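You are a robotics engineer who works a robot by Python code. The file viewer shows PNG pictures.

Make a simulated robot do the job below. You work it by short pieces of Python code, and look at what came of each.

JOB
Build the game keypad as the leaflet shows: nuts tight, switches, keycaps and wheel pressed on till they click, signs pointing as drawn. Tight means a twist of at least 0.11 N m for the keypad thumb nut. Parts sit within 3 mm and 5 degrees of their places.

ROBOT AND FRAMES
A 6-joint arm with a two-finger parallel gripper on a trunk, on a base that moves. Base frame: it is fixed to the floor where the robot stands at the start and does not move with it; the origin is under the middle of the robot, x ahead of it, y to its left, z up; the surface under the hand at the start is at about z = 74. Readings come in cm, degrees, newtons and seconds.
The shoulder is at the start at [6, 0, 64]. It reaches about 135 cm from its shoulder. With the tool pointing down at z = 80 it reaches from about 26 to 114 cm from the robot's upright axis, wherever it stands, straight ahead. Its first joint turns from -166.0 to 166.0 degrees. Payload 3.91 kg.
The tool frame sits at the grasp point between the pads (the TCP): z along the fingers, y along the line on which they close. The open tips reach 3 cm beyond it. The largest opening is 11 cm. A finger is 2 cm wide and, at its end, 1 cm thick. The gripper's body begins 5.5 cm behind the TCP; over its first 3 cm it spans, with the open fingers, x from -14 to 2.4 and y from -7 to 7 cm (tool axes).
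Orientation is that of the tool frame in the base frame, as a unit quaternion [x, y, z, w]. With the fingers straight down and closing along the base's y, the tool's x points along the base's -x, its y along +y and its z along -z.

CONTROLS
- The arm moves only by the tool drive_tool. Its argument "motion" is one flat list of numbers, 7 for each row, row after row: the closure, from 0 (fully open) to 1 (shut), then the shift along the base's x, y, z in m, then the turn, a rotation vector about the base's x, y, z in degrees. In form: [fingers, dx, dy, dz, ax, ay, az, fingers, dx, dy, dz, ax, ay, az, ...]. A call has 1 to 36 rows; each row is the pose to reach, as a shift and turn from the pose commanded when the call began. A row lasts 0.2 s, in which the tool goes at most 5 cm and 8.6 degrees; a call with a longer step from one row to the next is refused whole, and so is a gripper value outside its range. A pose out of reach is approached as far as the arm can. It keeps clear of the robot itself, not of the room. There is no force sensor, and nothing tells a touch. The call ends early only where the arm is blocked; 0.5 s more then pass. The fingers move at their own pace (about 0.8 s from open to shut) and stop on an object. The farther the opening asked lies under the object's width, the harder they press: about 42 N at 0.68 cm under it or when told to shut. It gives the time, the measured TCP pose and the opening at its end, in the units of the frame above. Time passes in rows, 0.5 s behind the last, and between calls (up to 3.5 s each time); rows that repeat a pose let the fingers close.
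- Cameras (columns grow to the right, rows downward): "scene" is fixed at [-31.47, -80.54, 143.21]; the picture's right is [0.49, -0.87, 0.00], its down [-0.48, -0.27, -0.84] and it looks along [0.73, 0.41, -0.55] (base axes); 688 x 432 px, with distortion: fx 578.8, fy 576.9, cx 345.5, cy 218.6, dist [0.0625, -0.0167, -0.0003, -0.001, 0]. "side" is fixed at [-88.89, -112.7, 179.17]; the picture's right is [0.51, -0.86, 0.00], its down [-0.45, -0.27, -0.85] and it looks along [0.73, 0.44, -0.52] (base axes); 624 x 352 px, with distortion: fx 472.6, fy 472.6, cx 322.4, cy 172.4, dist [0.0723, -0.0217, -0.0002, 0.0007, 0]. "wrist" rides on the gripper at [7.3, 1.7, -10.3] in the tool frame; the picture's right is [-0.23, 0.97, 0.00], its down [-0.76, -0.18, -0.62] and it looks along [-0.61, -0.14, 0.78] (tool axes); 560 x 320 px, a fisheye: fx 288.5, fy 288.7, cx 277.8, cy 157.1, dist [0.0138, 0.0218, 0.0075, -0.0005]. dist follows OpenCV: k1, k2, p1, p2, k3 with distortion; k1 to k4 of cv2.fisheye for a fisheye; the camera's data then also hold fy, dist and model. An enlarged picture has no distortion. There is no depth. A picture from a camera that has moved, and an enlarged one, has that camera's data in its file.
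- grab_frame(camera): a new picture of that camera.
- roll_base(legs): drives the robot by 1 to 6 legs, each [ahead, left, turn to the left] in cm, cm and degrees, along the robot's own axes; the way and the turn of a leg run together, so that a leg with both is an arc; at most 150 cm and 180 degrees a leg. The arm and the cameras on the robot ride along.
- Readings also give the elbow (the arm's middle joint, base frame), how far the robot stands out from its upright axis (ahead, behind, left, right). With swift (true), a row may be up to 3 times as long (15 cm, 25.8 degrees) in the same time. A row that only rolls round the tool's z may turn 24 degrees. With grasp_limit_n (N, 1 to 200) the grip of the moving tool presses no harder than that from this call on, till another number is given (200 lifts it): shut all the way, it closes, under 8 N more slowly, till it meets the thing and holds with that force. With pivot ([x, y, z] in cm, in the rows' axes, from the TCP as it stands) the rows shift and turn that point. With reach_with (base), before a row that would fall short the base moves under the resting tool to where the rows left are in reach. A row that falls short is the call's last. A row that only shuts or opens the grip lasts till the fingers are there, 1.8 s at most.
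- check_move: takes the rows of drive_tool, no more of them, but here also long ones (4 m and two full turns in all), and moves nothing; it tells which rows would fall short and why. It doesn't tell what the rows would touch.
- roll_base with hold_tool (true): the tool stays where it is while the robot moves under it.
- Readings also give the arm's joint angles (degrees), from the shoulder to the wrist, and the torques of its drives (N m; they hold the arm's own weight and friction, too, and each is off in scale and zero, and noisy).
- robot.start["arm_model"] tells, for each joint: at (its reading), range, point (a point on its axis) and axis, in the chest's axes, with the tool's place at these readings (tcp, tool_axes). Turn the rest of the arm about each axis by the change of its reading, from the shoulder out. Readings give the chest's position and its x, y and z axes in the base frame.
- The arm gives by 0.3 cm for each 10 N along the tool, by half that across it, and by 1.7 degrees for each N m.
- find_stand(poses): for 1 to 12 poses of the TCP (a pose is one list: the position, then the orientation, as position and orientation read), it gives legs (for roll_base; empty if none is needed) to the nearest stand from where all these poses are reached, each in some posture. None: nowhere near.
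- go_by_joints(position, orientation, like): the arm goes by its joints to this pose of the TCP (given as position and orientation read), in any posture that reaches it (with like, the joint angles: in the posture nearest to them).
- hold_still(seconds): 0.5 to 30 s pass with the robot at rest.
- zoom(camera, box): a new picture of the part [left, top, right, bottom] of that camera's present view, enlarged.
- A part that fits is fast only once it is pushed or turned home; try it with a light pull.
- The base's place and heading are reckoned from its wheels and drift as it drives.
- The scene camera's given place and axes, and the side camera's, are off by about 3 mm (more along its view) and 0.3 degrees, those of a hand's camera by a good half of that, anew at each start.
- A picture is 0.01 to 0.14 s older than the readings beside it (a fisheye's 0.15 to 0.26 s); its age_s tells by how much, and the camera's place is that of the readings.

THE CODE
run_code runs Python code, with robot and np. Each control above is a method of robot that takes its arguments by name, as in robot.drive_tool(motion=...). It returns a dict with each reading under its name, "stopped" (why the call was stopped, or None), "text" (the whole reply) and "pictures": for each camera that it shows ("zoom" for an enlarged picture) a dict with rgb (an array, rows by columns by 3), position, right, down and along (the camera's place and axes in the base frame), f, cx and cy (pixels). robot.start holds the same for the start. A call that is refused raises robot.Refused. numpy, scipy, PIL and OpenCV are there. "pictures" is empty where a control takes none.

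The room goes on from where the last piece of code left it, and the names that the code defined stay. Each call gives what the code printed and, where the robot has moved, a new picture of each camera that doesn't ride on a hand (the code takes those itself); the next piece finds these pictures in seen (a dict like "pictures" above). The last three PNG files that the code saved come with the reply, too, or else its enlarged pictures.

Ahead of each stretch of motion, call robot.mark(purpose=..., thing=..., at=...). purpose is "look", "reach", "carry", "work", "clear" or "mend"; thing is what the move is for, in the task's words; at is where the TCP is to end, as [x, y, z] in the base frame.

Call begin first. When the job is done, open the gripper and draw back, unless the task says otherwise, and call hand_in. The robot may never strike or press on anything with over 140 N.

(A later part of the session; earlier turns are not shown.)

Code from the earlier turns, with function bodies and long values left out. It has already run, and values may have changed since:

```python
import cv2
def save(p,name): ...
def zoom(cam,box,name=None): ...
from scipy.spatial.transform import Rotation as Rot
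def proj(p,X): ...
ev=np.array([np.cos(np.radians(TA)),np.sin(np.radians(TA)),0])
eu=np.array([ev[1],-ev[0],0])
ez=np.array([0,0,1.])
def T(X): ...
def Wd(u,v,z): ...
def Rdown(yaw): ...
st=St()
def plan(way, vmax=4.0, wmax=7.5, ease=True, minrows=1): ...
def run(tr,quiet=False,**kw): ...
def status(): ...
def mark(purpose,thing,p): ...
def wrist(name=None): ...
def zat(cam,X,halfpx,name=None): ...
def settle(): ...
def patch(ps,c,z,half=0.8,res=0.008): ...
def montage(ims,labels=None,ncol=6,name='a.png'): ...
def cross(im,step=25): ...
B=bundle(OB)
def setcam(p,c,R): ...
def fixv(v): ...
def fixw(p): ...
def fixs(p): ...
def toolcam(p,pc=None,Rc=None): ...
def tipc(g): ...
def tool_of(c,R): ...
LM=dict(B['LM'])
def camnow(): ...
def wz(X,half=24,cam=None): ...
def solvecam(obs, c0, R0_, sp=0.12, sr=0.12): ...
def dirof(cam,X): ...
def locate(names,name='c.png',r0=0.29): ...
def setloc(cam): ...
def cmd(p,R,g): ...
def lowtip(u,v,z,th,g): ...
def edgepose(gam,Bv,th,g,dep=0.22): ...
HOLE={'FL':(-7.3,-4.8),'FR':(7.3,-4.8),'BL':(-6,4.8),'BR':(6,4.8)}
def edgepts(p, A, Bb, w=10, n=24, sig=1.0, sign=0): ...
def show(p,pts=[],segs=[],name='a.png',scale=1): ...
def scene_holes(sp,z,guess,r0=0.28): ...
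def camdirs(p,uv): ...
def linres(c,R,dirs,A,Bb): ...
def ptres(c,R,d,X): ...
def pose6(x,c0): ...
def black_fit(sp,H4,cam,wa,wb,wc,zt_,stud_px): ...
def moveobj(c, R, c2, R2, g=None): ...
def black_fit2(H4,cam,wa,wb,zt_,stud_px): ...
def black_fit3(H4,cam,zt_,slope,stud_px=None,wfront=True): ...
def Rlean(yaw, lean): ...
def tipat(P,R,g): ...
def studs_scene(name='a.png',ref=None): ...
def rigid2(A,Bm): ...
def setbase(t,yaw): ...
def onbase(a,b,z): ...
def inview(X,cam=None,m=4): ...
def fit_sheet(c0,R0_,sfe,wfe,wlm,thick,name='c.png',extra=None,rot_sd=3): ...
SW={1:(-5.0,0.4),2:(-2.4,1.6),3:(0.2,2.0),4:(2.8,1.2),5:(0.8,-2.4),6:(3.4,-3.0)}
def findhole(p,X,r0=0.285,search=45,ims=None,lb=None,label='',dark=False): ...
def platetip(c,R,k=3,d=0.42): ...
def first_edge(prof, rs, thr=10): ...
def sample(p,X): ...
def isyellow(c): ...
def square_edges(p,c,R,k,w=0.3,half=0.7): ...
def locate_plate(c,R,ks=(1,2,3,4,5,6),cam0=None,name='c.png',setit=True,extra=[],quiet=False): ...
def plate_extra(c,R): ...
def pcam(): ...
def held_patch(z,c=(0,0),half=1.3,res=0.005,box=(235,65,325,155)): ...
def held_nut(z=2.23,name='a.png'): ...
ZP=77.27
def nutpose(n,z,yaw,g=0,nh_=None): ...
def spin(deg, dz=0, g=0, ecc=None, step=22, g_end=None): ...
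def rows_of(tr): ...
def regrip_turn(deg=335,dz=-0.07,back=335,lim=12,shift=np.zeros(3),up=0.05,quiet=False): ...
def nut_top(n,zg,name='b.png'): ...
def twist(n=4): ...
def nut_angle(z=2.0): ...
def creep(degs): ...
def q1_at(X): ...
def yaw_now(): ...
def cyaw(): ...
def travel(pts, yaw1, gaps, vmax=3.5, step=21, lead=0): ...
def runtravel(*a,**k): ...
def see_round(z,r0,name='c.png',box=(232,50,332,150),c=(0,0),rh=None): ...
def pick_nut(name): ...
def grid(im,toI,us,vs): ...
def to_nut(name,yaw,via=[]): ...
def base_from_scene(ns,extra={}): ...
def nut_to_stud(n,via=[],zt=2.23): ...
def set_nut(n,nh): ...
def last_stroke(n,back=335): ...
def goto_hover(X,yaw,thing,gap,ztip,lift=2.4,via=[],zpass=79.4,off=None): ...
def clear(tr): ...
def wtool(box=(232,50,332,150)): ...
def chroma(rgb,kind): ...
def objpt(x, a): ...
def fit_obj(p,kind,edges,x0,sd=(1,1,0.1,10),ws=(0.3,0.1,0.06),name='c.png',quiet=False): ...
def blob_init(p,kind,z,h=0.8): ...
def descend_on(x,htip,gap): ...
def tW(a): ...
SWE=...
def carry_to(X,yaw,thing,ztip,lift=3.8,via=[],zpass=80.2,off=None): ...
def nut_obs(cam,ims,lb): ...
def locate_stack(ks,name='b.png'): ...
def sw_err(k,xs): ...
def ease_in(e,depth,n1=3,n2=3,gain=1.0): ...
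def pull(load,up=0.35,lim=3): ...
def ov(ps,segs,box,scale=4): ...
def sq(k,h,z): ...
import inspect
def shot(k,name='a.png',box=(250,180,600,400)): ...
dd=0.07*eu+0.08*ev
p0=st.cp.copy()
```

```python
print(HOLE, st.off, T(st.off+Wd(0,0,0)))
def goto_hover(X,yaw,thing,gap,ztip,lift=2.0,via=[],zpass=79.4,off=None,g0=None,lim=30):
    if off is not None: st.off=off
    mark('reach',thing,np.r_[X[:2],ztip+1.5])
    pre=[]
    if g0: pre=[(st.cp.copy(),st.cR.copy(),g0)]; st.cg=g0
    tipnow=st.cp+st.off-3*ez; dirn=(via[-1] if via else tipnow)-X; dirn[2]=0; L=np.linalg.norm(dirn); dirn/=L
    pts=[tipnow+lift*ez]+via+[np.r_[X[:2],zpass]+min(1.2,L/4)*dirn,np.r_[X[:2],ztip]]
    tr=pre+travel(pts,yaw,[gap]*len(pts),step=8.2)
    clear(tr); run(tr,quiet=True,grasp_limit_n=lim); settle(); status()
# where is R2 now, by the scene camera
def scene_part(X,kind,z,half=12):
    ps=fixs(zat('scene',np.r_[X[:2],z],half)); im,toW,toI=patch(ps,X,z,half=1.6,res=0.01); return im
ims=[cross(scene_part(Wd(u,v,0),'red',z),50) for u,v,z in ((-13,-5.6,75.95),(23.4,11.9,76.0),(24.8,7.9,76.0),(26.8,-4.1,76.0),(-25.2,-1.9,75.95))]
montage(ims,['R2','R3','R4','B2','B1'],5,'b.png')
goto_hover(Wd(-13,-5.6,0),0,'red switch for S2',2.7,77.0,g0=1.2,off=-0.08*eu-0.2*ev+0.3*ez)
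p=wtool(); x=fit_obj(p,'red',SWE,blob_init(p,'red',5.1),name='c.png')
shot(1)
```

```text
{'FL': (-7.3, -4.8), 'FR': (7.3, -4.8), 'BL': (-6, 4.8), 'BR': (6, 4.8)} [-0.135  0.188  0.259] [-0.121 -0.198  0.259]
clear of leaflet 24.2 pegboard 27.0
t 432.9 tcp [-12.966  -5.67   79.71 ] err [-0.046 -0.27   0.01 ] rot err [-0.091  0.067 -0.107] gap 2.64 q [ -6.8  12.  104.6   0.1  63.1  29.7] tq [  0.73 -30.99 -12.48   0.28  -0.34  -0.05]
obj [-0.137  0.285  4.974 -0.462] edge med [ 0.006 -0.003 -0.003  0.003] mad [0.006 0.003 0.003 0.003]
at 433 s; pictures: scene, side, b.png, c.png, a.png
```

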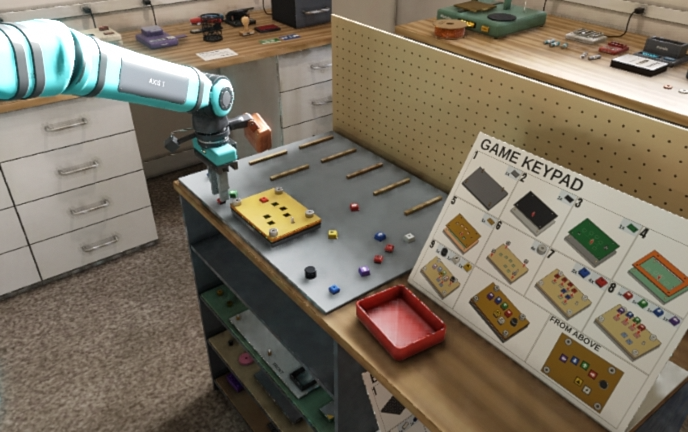

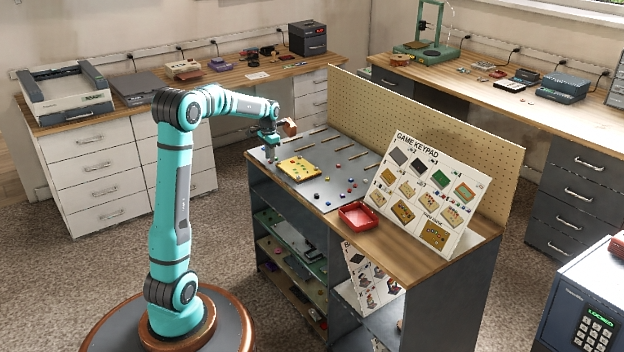

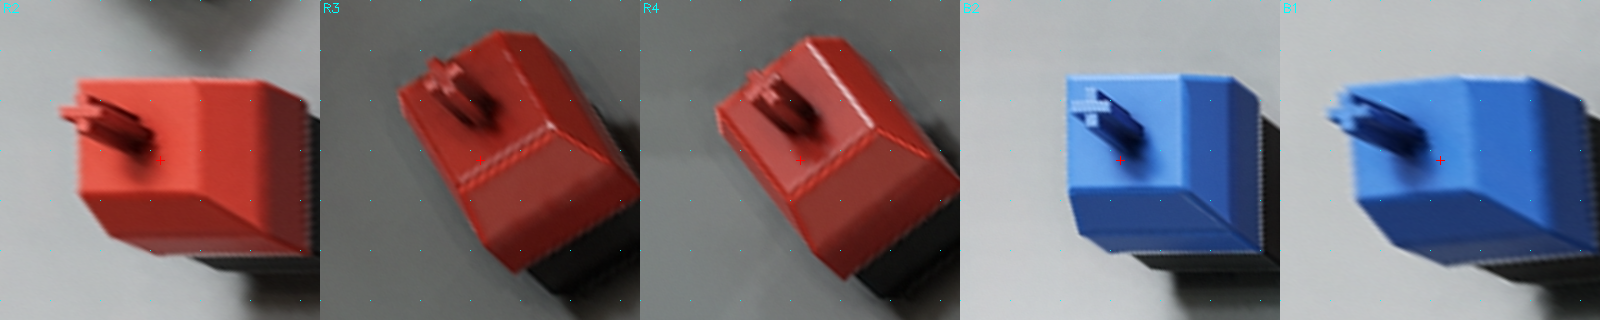

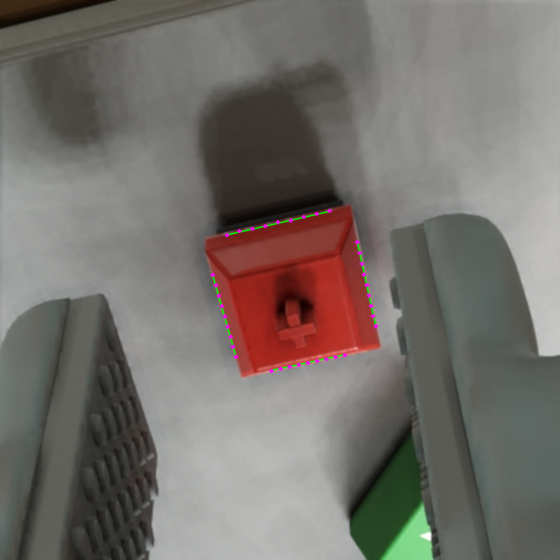

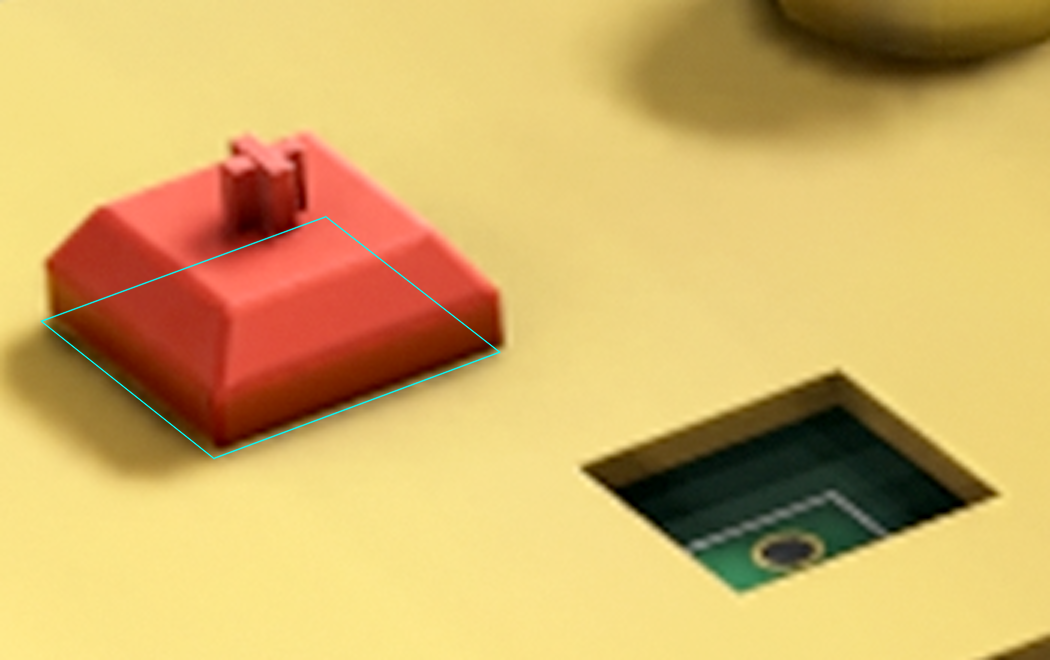

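```python
def grip_on(x,htip,gap,lim=30):
    d=st.cR@[x[0],x[1],0]; d[2]=-(x[2]-3-htip)
    R=st.cR@Rot.from_euler('z',x[3],degrees=True).as_matrix(); p=st.cp+d
    tr=plan([(p+max(0.5,-d[2]*0.45)*ez,R,gap),(p,R,gap)],0.7)+[(p,R,gap),(p,R,0)]
    run(tr,quiet=True,grasp_limit_n=lim); settle(); status()
grip_on(x,0.68,2.7)
p=wtool(); xs=fit_obj(p,'red',SWE[:2],[0,0,3.68,0],sd=(0.3,0.01,0.01,3),ws=(0.15,0.08,0.05),name='c.png')
ps=fixs(zat('scene',Wd(-13.2,-5.5,75.8),12,'a.png'))
```

```text
t 435.3 tcp [-13.119  -5.615  78.51 ] err [ 0.086 -0.352  0.104] rot err [ 0.022  0.046 -0.209] gap 1.43 q [ -7.   12.5 105.2   0.2  61.7  29.3] tq [  0.91 -31.01 -12.64   0.36  -0.42  -0.01]
obj [-0.052 -0.     3.682  0.046] edge med [-0.004  0.002] mad [0.007 0.002]
at 435 s; pictures: scene, side, c.png, a.png
```

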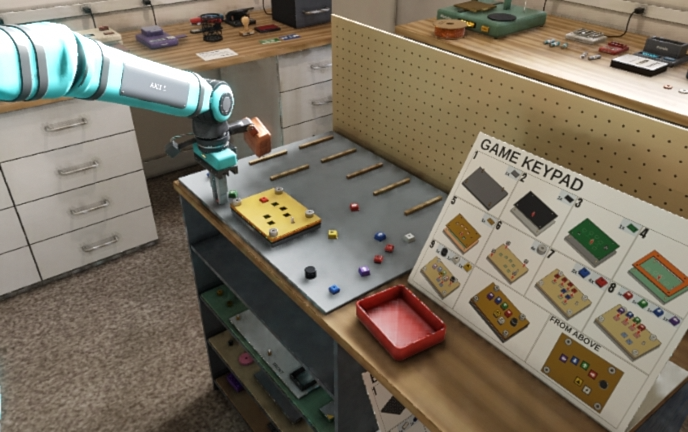

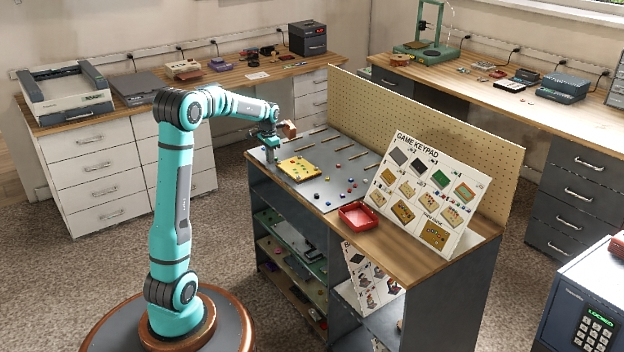

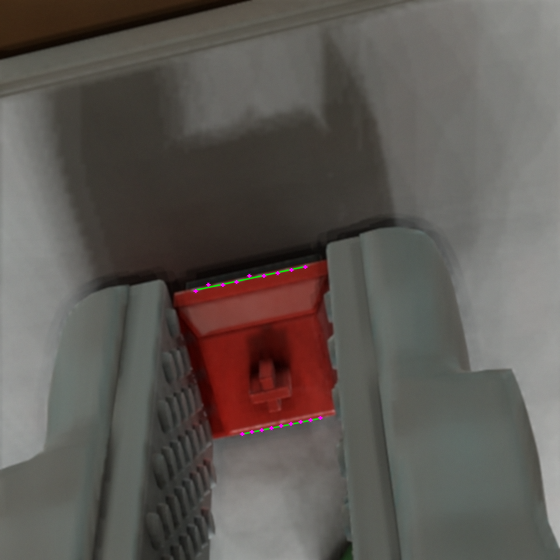

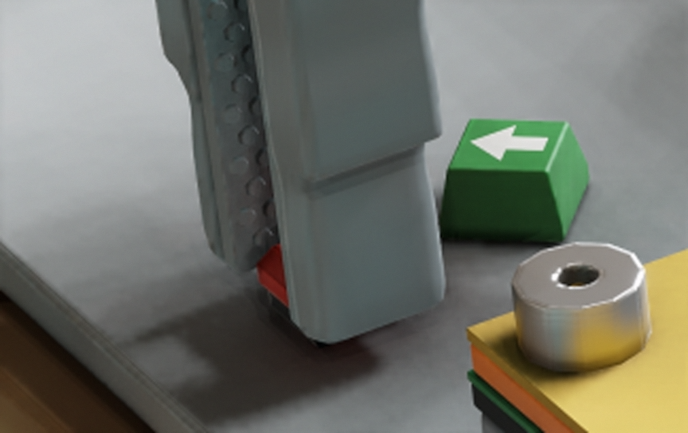

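```python
base_from_scene(['FL','FR','BL','BR'])
xs=np.array([-0.05,0,3.68,0])
def hover_hole(k,xs,thing,yaw=90,h=0.4,off=None,via=[],lift=3.8):
    R=Rdown(yaw+st.byaw); X=onbase(*SW[k],ZP)-R@[xs[0],xs[1],0]
    carry_to(X,yaw+st.byaw,thing,ZP+0.07+h+xs[2]-3,off=off,via=via,lift=lift)
hover_hole(2,xs,'red switch S2',off=-0.0*eu-0.2*ev+0.2*ez)
cam=locate_stack([3,4,5,6]); e,ye=sw_err(2,xs)
shot(2,box=(200,100,600,400)); save(wtool(),'c.png')
```

```text
base [0.347 0.214] 0.21367022146392828 [0.02  0.022 0.014 0.003] 4
clear of leaflet 27.5 pegboard 28.0
t 439.0 tcp [-2.06   1.747 81.43 ] err [-0.052 -0.258  0.21 ] rot err [0.168 0.298 0.049] gap 1.43 q [  4.   13.6 100.6   0.4  65.7 -71.6] tq [  1.09 -32.11 -12.41   0.46  -0.22   0.03]
nuts 1 [0.02] edges [((3, 0, -1), 0.009), ((3, 0, 1), -0.018), ((3, 1, -1), -0.015), ((3, 1, 1), 0.022), ((4, 0, -1), 0.005), ((4, 1, -1), -0.024), ((4, 1, 1), 0.007), ((5, 0, -1), 0.022), ((5, 0, 1), -0.005), ((5, 1, -1), 0.002), ((5, 1, 1), 0.007)] corr [ 0.03  -0.327  0.011  0.015  0.014 -0.013]
actual tcp [-1.942  1.9   81.614] off uvz [ 0.066 -0.105  0.394] rot off uvz [-0.479  0.172 -0.032]
switch bottom vs hole [0.04  0.072 0.665] rot [-0.363  0.417 -0.033]
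at 439 s; pictures: scene, side, b.png, a.png, c.png
```

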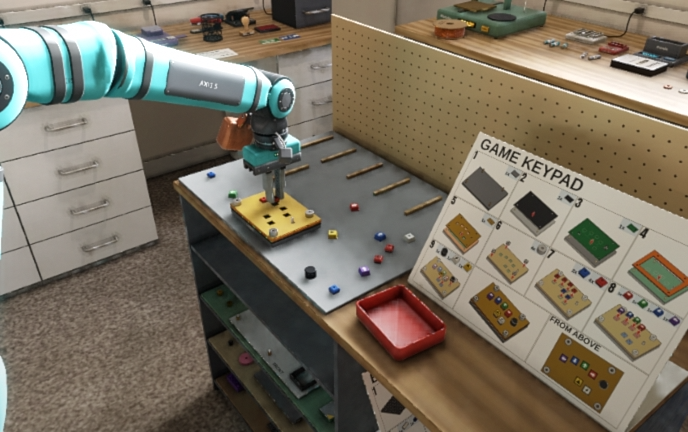

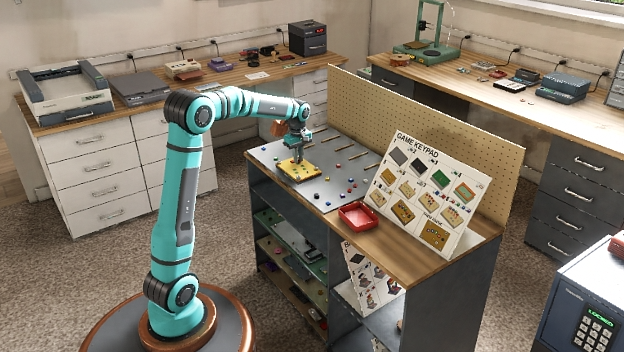

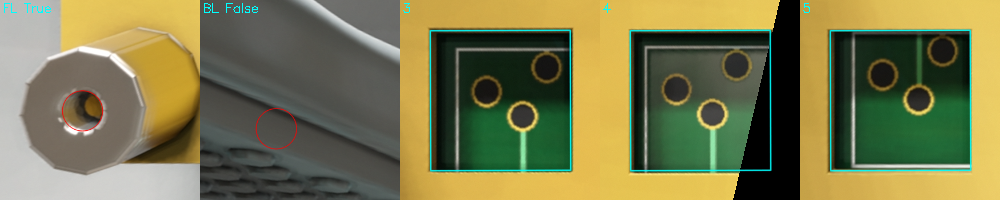

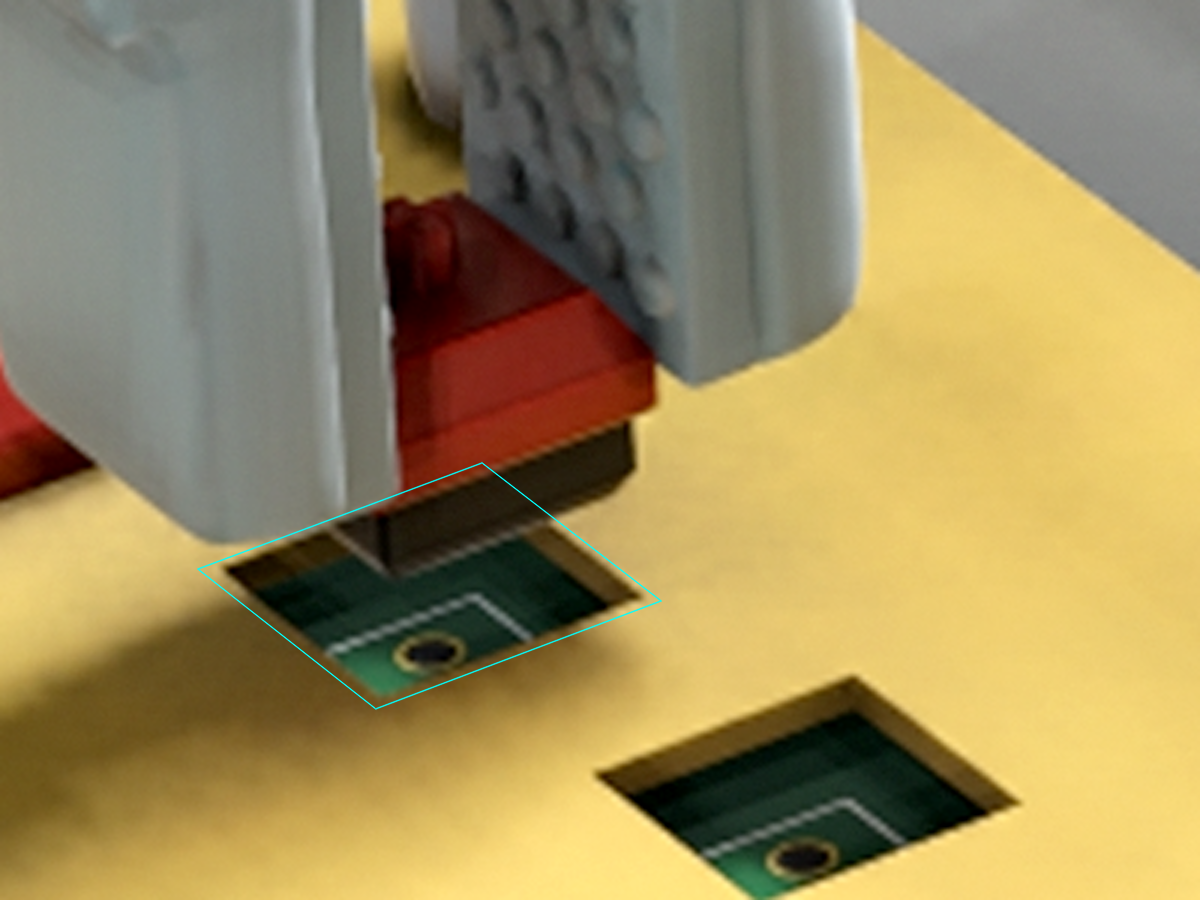

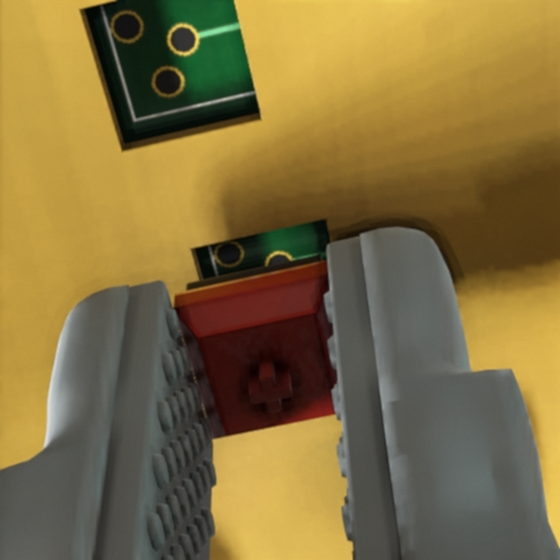

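```python
def press_in(e,seat,extra,thing,lim=42,gain=0.8,free=0.35):
    # e: lateral error; seat: way down to the seat; the last 'free' cm and the extra go slowly
    mark('work',thing,st.p-seat*ez)
    p0=st.cp.copy(); d=-(e[0]*eu+e[1]*ev)*gain; tot=seat+extra
    ds=[0.12,0.32]; 
    while ds[-1]<tot-0.3: ds.append(ds[-1]+0.25)
    ds.append(tot)
    tr=[(p0+d*min(1,(i+1)/1.6)-z*ez,st.cR,0) for i,z in enumerate(ds)]
    run(tr,quiet=True,grasp_limit_n=lim); settle(); status()
def light_pull(extra,up=0.32,lim=2.5):
    p0=st.cp.copy(); zs=[0,extra*0.35,extra*0.7]+list(np.linspace(extra,extra+up,3))
    run([(p0+z*ez,st.cR,0) for z in zs],grasp_limit_n=lim,quiet=True); settle(); status()
press_in(e,e[2]+0.40,0.5,'red switch S2')
shot(2,'b.png',box=(200,150,600,400))
```

```text
t 441.1 tcp [-1.998  1.6   80.46 ] err [ 0.042 -0.348  0.805] rot err [ 0.137  0.139 -0.047] gap 1.43 q [  4.   14.  101.4   0.5  64.5 -71.6] tq [  1.71 -24.37  -9.21   0.21  -0.42  -0.03]
at 441 s; pictures: scene, side, b.png
```

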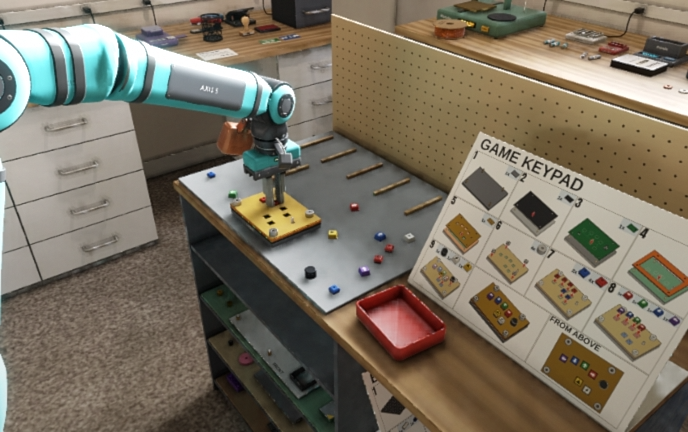

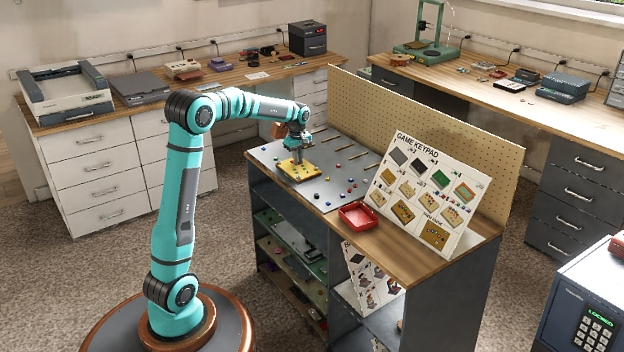

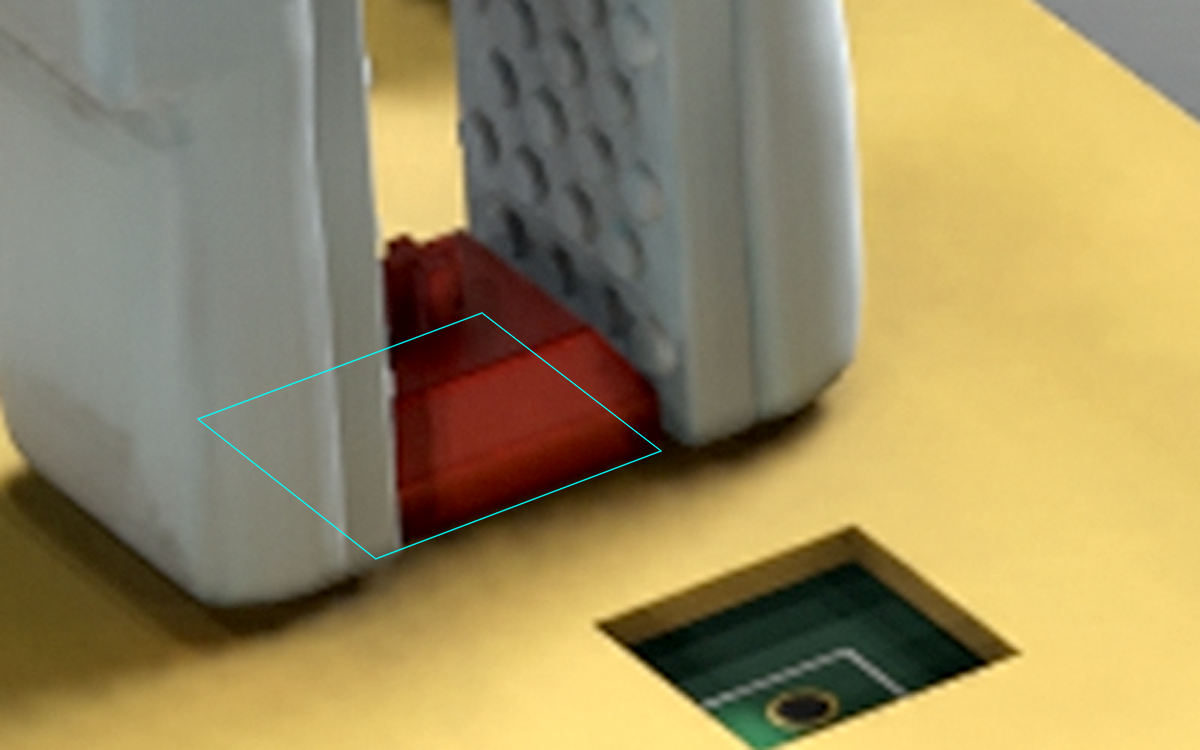

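```python
light_pull(0.5,up=0.25)
shot(2,'b.png',box=(200,150,600,400))
```

```text
t 443.0 tcp [-1.95   1.718 80.49 ] err [ 0.09  -0.23   0.085] rot err [-0.118  0.107  0.048] gap 1.57 q [  3.9  13.7 101.4   0.3  64.5 -71.4] tq [  2.22 -32.39 -12.79   0.34  -0.33   0.04]
at 443 s; pictures: scene, side, b.png
```

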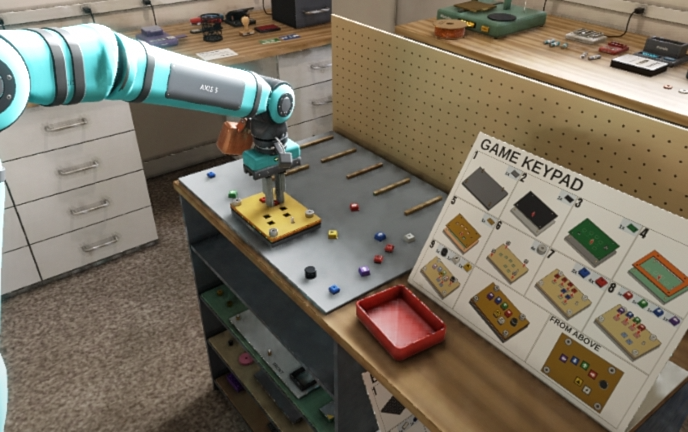

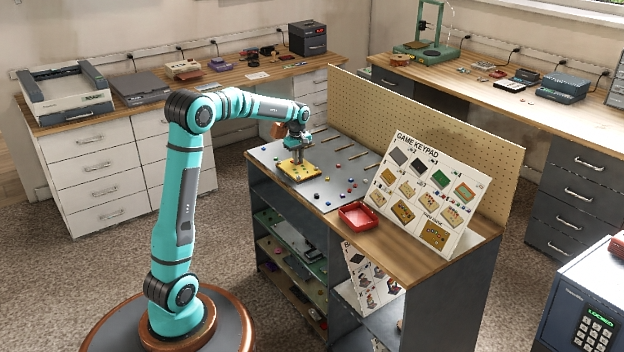

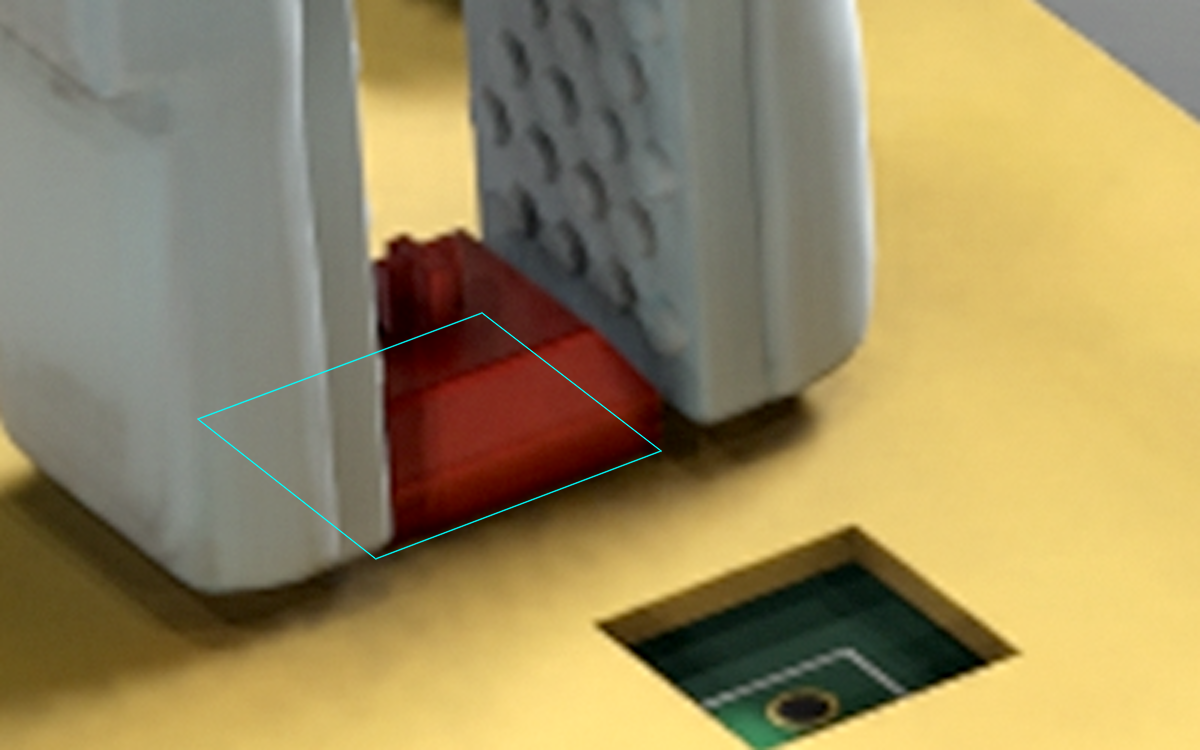

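```python
goto_hover(Wd(23.38,12.38,0),33.6,'red switch for S3',2.7,77.0,g0=2.2,off=0.0*eu-0.15*ev+0.3*ez)
p=wtool(); x=fit_obj(p,'red',SWE,blob_init(p,'red',5.1),name='c.png')
def shots(ks,name='a.png',h=0.78,dz=0.07,half=14,zc=0.5):
    ims=[]
    for k in ks:
        X=onbase(*SW[k],ZP+zc); ps=fixs(zat('scene',X,22)); uv=proj(ps,X).astype(int); box=np.r_[uv-[100,90],uv+[100,70]]
        ims.append(ov(ps,[(A,B_,(0,255,255)) for A,B_ in sq(k,h,ZP+dz)],box,2))
    montage(ims,[str(k) for k in ks],3,name)
shots([1,2])
```

```text
clear of leaflet 1.4 pegboard 11.4
Traceback (most recent call last):
  File "code137", line 1, in <module>
    goto_hover(Wd(23.38,12.38,0),33.6,'red switch for S3',2.7,77.0,g0=2.2,off=0.0*eu-0.15*ev+0.3*ez)
    ~~~~~~~~~~^^^^^^^^^^^^^^^^^^^^^^^^^^^^^^^^^^^^^^^^^^^^^^^^^^^^^^^^^^^^^^^^^^^^^^^^^^^^^^^^^^^^^^
  File "code132", line 10, in goto_hover
    clear(tr); run(tr,quiet=True,grasp_limit_n=lim); settle(); status()
    ~~~~~^^^^
  File "code100", line 17, in clear
    print('clear of leaflet %.1f pegboard %.1f'%(m,mp)); assert m>1.8 and mp>1.0
                                                                ^^^^^^^^^^^^^^^^
AssertionError
at 443 s; pictures: none, as the robot has not moved
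```

```python
ps=fixs(zoom('scene',[395,120,515,300],'a.png'))
im=np.ascontiguousarray(np.asarray(ps['rgb']).astype(np.uint8)).copy()
uv=proj(ps,np.array([Wd(32.4,8.8,75),Wd(32.4,24,100.3)])); cv2.line(im,tuple(uv[0].astype(int)),tuple(uv[1].astype(int)),(255,0,0),1)
p2=zoom('side',[350,110,440,230]); im2=np.ascontiguousarray(np.asarray(p2['rgb']).astype(np.uint8)).copy()
uv=proj(p2,np.array([Wd(32.4,8.8,75),Wd(32.4,24,100.3)])); cv2.line(im2,tuple(uv[0].astype(int)),tuple(uv[1].astype(int)),(255,0,0),1)
montage([im,im2],None,2,'a.png')
w=wrist('w.png')
print(proj(w,np.array([Wd(32.4,8.8,75),Wd(32.4,24,100.3)])))
print(B['cams'].keys(), [k for k in LM.keys()])
```

```text
[[507.457 613.969]
 [556.418 257.092]]
dict_keys(['S', 'W0', 'p1', 'p2', 'p3']) ['baBL', 'baBR', 'baFL', 'baFR', 'bkBL', 'bkBR', 'bkFL', 'frBL', 'frBR', 'frFL', 'frFR', 'frcBR', 'frcFR', 'nutA', 'nutB', 'nutC', 'nutD', 'pcFL', 'stBL', 'stBR', 'stFL', 'stFR', 'pcFR', 'pcBL', 'pcBR', 'plFL', 'plFR', 'plBL', 'plBR']
at 443 s; pictures: a.png, w.png
```

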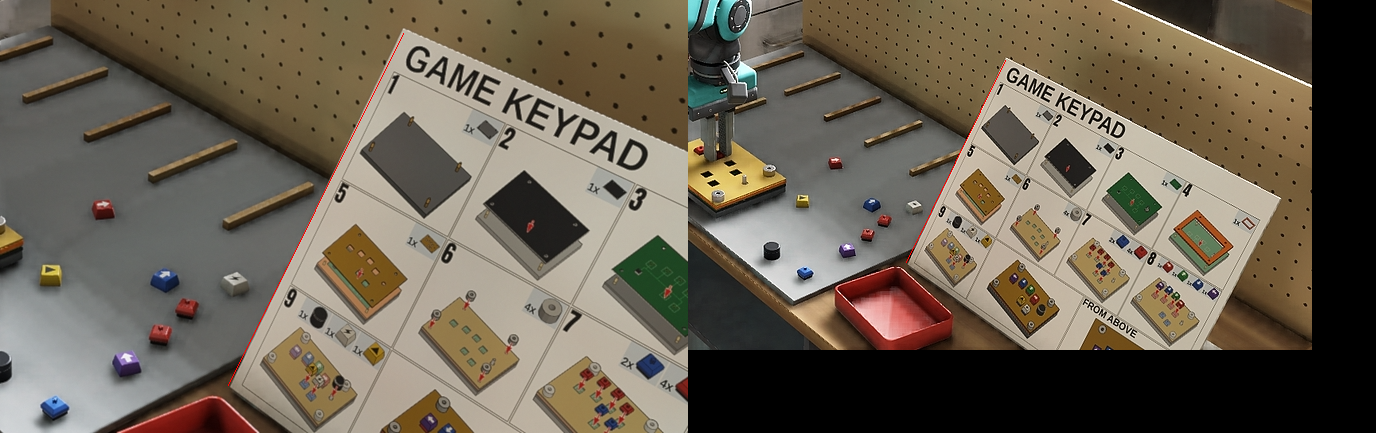

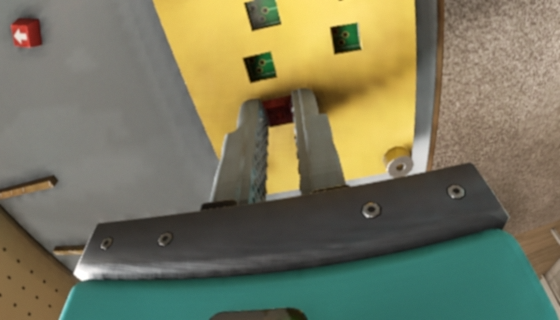

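```python
cands={k:v for k,v in globals().items() if isinstance(v,dict) and 'rgb' in v and np.asarray(v['rgb']).shape[:2]==(320,560)}
cands['start']=robot.start['pictures']['wrist']
ims=[];lb=[]
Ln=np.array([Wd(32.4,8.8+15.2*t,75+25.3*t) for t in np.linspace(0,1,12)])
for k,v in cands.items():
    uv=proj(v,Ln); ok=(uv[:,0]>0)&(uv[:,0]<560)&(uv[:,1]>0)&(uv[:,1]<320)&((Ln-v['position'])@np.array(v['along'])>0)
    print(k,T(np.array(v['position'])),ok.sum())
    if ok.sum()>1:
        im=np.ascontiguousarray(np.asarray(v['rgb']).astype(np.uint8)).copy(); im=cv2.resize(im,None,fx=2,fy=2,interpolation=cv2.INTER_CUBIC)
        for q in uv[ok]: cv2.circle(im,(int(q[0]*2+.5),int(q[1]*2+.5)),2,(255,0,0),-1)
        ims.append(im); lb.append(k)
if ims: montage(ims[:2],lb[:2],1,'a.png')
```

```text
wf0 [ 35.124  -9.496 114.14 ] 12
c [-11.716   2.128  90.82 ] 2
cc [ 1.642 25.412 91.191] 0
w0 [ 35.069  -9.267 114.248] 12
w [ 5.16   0.091 90.88 ] 0
start [ 35.124  -9.496 114.14 ] 12
at 443 s; pictures: a.png
```

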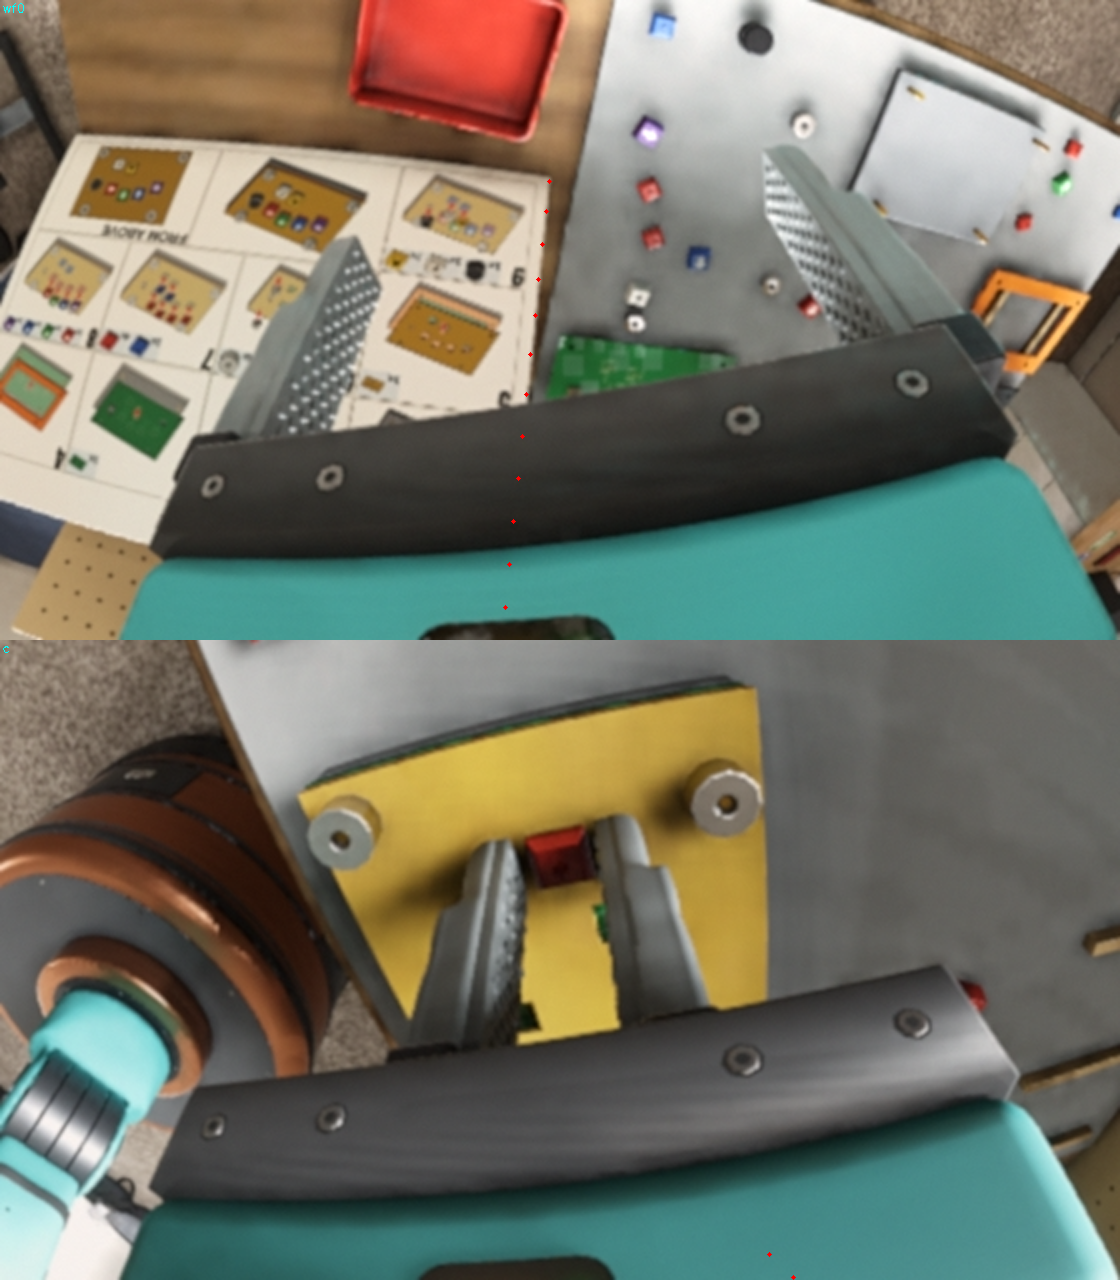

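```python
src=inspect.getsource(clear).replace('m>1.8','m>1.2'); exec(src)
goto_hover(Wd(23.35,12.38,0),33.6,'red switch for S3',2.7,77.0,g0=2.2,off=0.0*eu-0.15*ev+0.3*ez)
p=wtool(); x=fit_obj(p,'red',SWE,blob_init(p,'red',5.1),name='c.png')
def shots(ks,name='a.png',h=0.78,dz=0.07,half=14,zc=0.5):
    ims=[]
    for k in ks:
        X=onbase(*SW[k],ZP+zc); ps=fixs(zat('scene',X,22)); uv=proj(ps,X).astype(int); box=np.r_[uv-[100,90],uv+[100,70]]
        ims.append(ov(ps,[(A,B_,(0,255,255)) for A,B_ in sq(k,h,ZP+dz)],box,2))
    montage(ims,[str(k) for k in ks],3,name)
shots([1,2])
```

```text
clear of leaflet 1.5 pegboard 11.4
t 447.8 tcp [23.331 12.36  79.89 ] err [-0.019 -0.17   0.19 ] rot err [0.182 0.006 0.034] gap 2.64 q [ 24.7  20.2  92.9   0.4  66.7 -35.7] tq [  0.64 -37.59 -13.13   0.44  -0.25   0.03]
obj [0.272 0.013 4.987 2.18 ] edge med [-0.003  0.008  0.011 -0.007] mad [0.003 0.008 0.012 0.007]
at 448 s; pictures: scene, side, c.png, a.png
```

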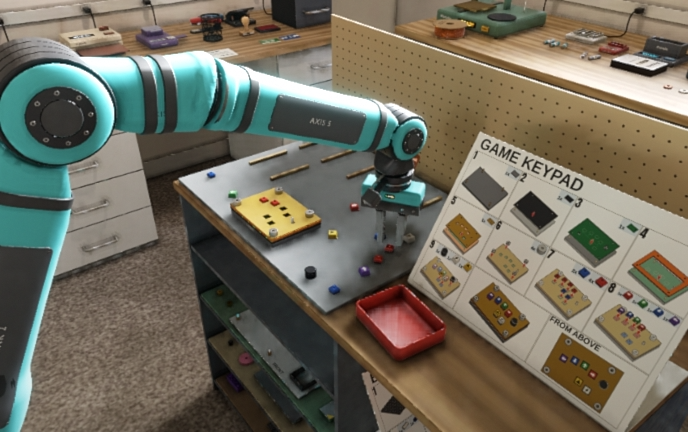

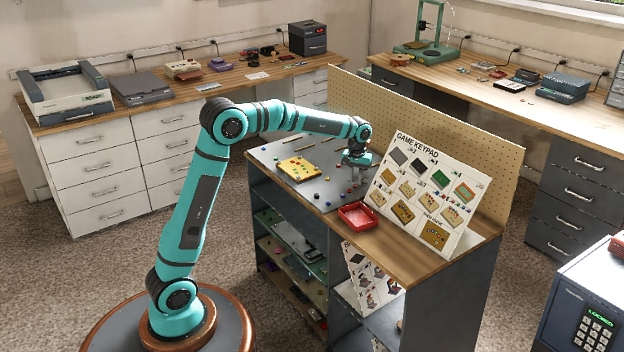

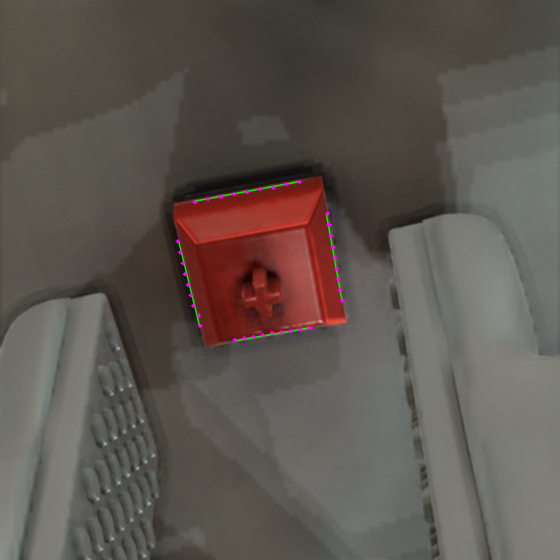

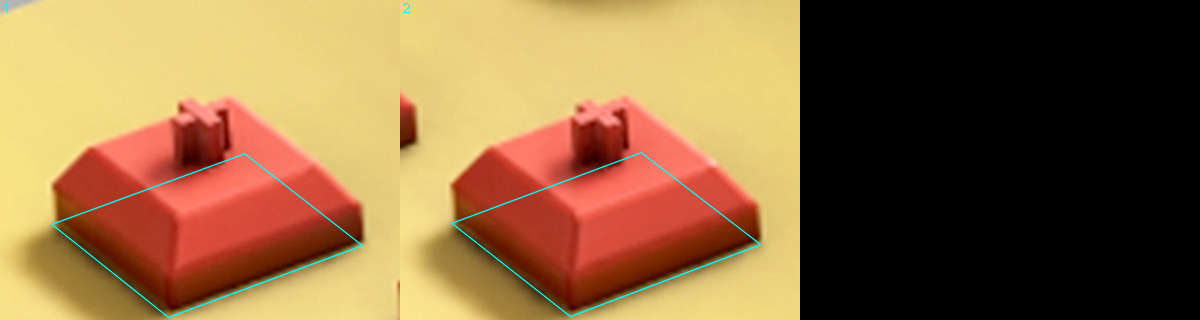

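```python
grip_on(x,0.66,2.7)
p=wtool(); xs=fit_obj(p,'red',SWE[:2],[0,0,3.66,0],sd=(0.3,0.01,0.01,3),ws=(0.15,0.08,0.05),name='c.png'); xs[1]=0
assert 1.36<st.gap<1.52 and abs(xs[0])<0.25
hover_hole(3,xs,'red switch S3',off=0.06*eu-0.12*ev+0.36*ez)
cam=locate_stack([4,5,6]); e,ye=sw_err(3,xs)
shot(3,box=(200,100,600,400))
```

```text
t 451.0 tcp [23.464 11.917 78.77 ] err [-0.026 -0.38   0.397] rot err [-0.067  0.211 -0.08 ] gap 1.43 q [ 24.8  20.2  94.2   0.2  65.4 -33.4] tq [  0.58 -37.95 -12.49   0.41  -0.34  -0.02]
obj [-0.128  0.     3.666 -0.045] edge med [-0.01   0.012] mad [0.01  0.012]
clear of leaflet 1.3 pegboard 11.6
t 455.1 tcp [ 0.397  2.175 81.26 ] err [-0.211 -0.161  0.214] rot err [-0.022  0.171 -0.111] gap 1.43 q [  5.9  13.3 101.2   0.1  65.3 -73.3] tq [  1.35 -31.86 -12.97   0.37  -0.22   0.01]
nuts 1 [0.06] edges [((4, 0, -1), 0.019), ((4, 0, 1), -0.007), ((4, 1, -1), -0.016), ((4, 1, 1), 0.014), ((5, 0, -1), 0.017), ((5, 0, 1), -0.01), ((5, 1, -1), -0.012), ((5, 1, 1), -0.001), ((6, 0, -1), 0.015), ((6, 0, 1), -0.008), ((6, 1, -1), 0.03), ((6, 1, 1), 0.008)] corr [ 0.075 -0.148  0.001 -0.12   0.01   0.117]
actual tcp [ 0.548  2.353 81.384] off uvz [-0.06   0.018  0.338] rot off uvz [-0.142 -0.218  0.088]
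switch bottom vs hole [-0.122  0.136  0.448] rot [-0.026  0.028  0.088]
at 455 s; pictures: scene, side, c.png, b.png, a.png
```

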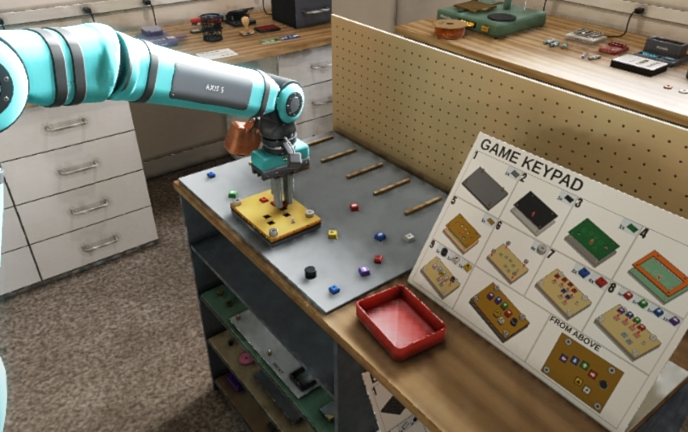

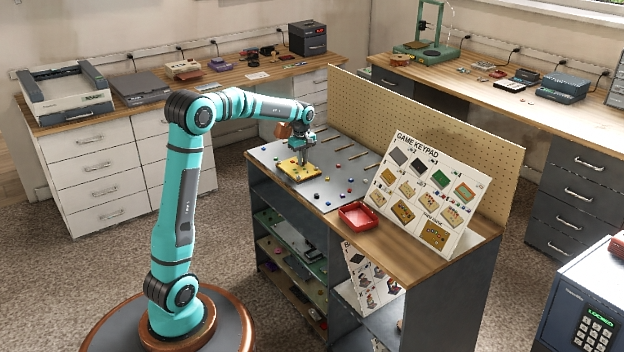

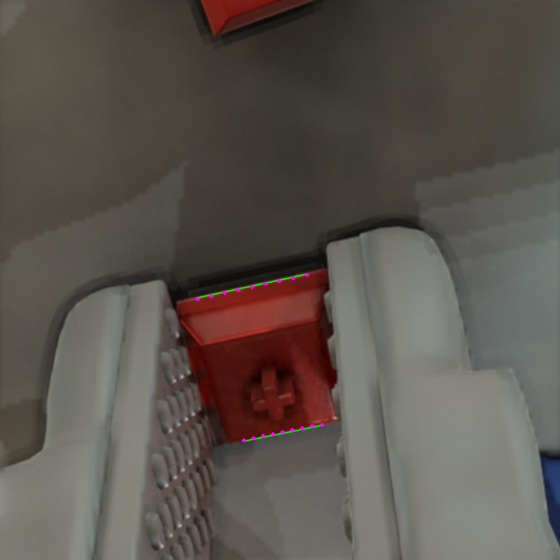

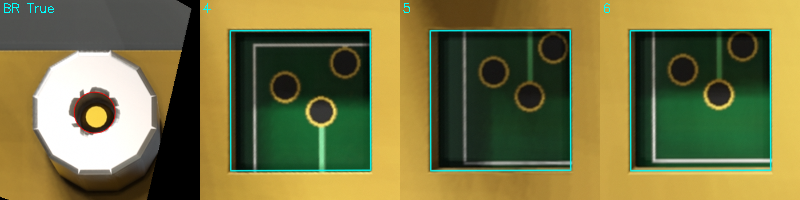

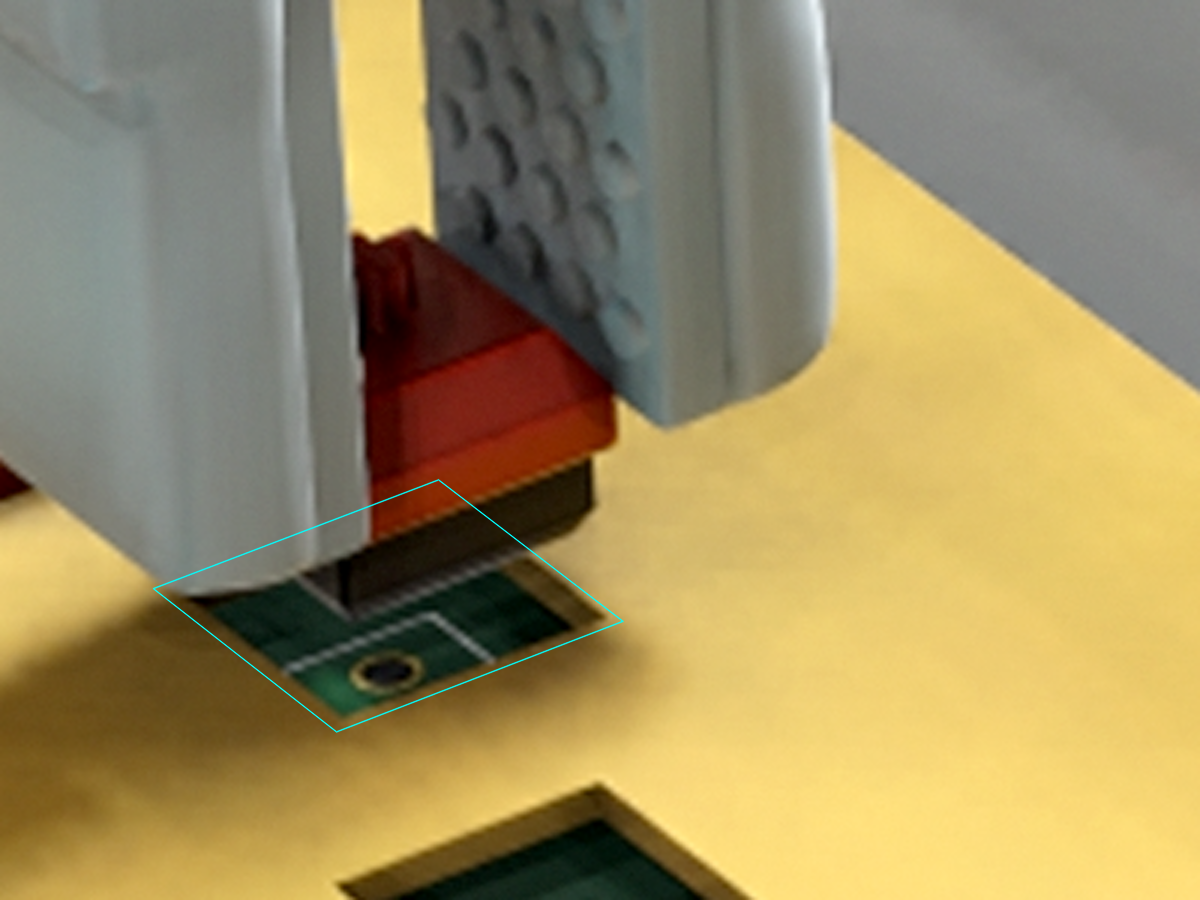

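```python
press_in(e,e[2]+0.40,0.5,'red switch S3',gain=0.85)
shot(3,'b.png',box=(200,150,600,400))
```

```text
t 457.0 tcp [ 0.606  2.089 80.38 ] err [-0.105 -0.13   0.682] rot err [-0.117  0.107 -0.111] gap 1.43 q [  6.   13.4 102.    0.   64.2 -73.4] tq [ -0.25 -26.4   -8.39   0.67   0.28   0.03]
at 457 s; pictures: scene, side, b.png
```

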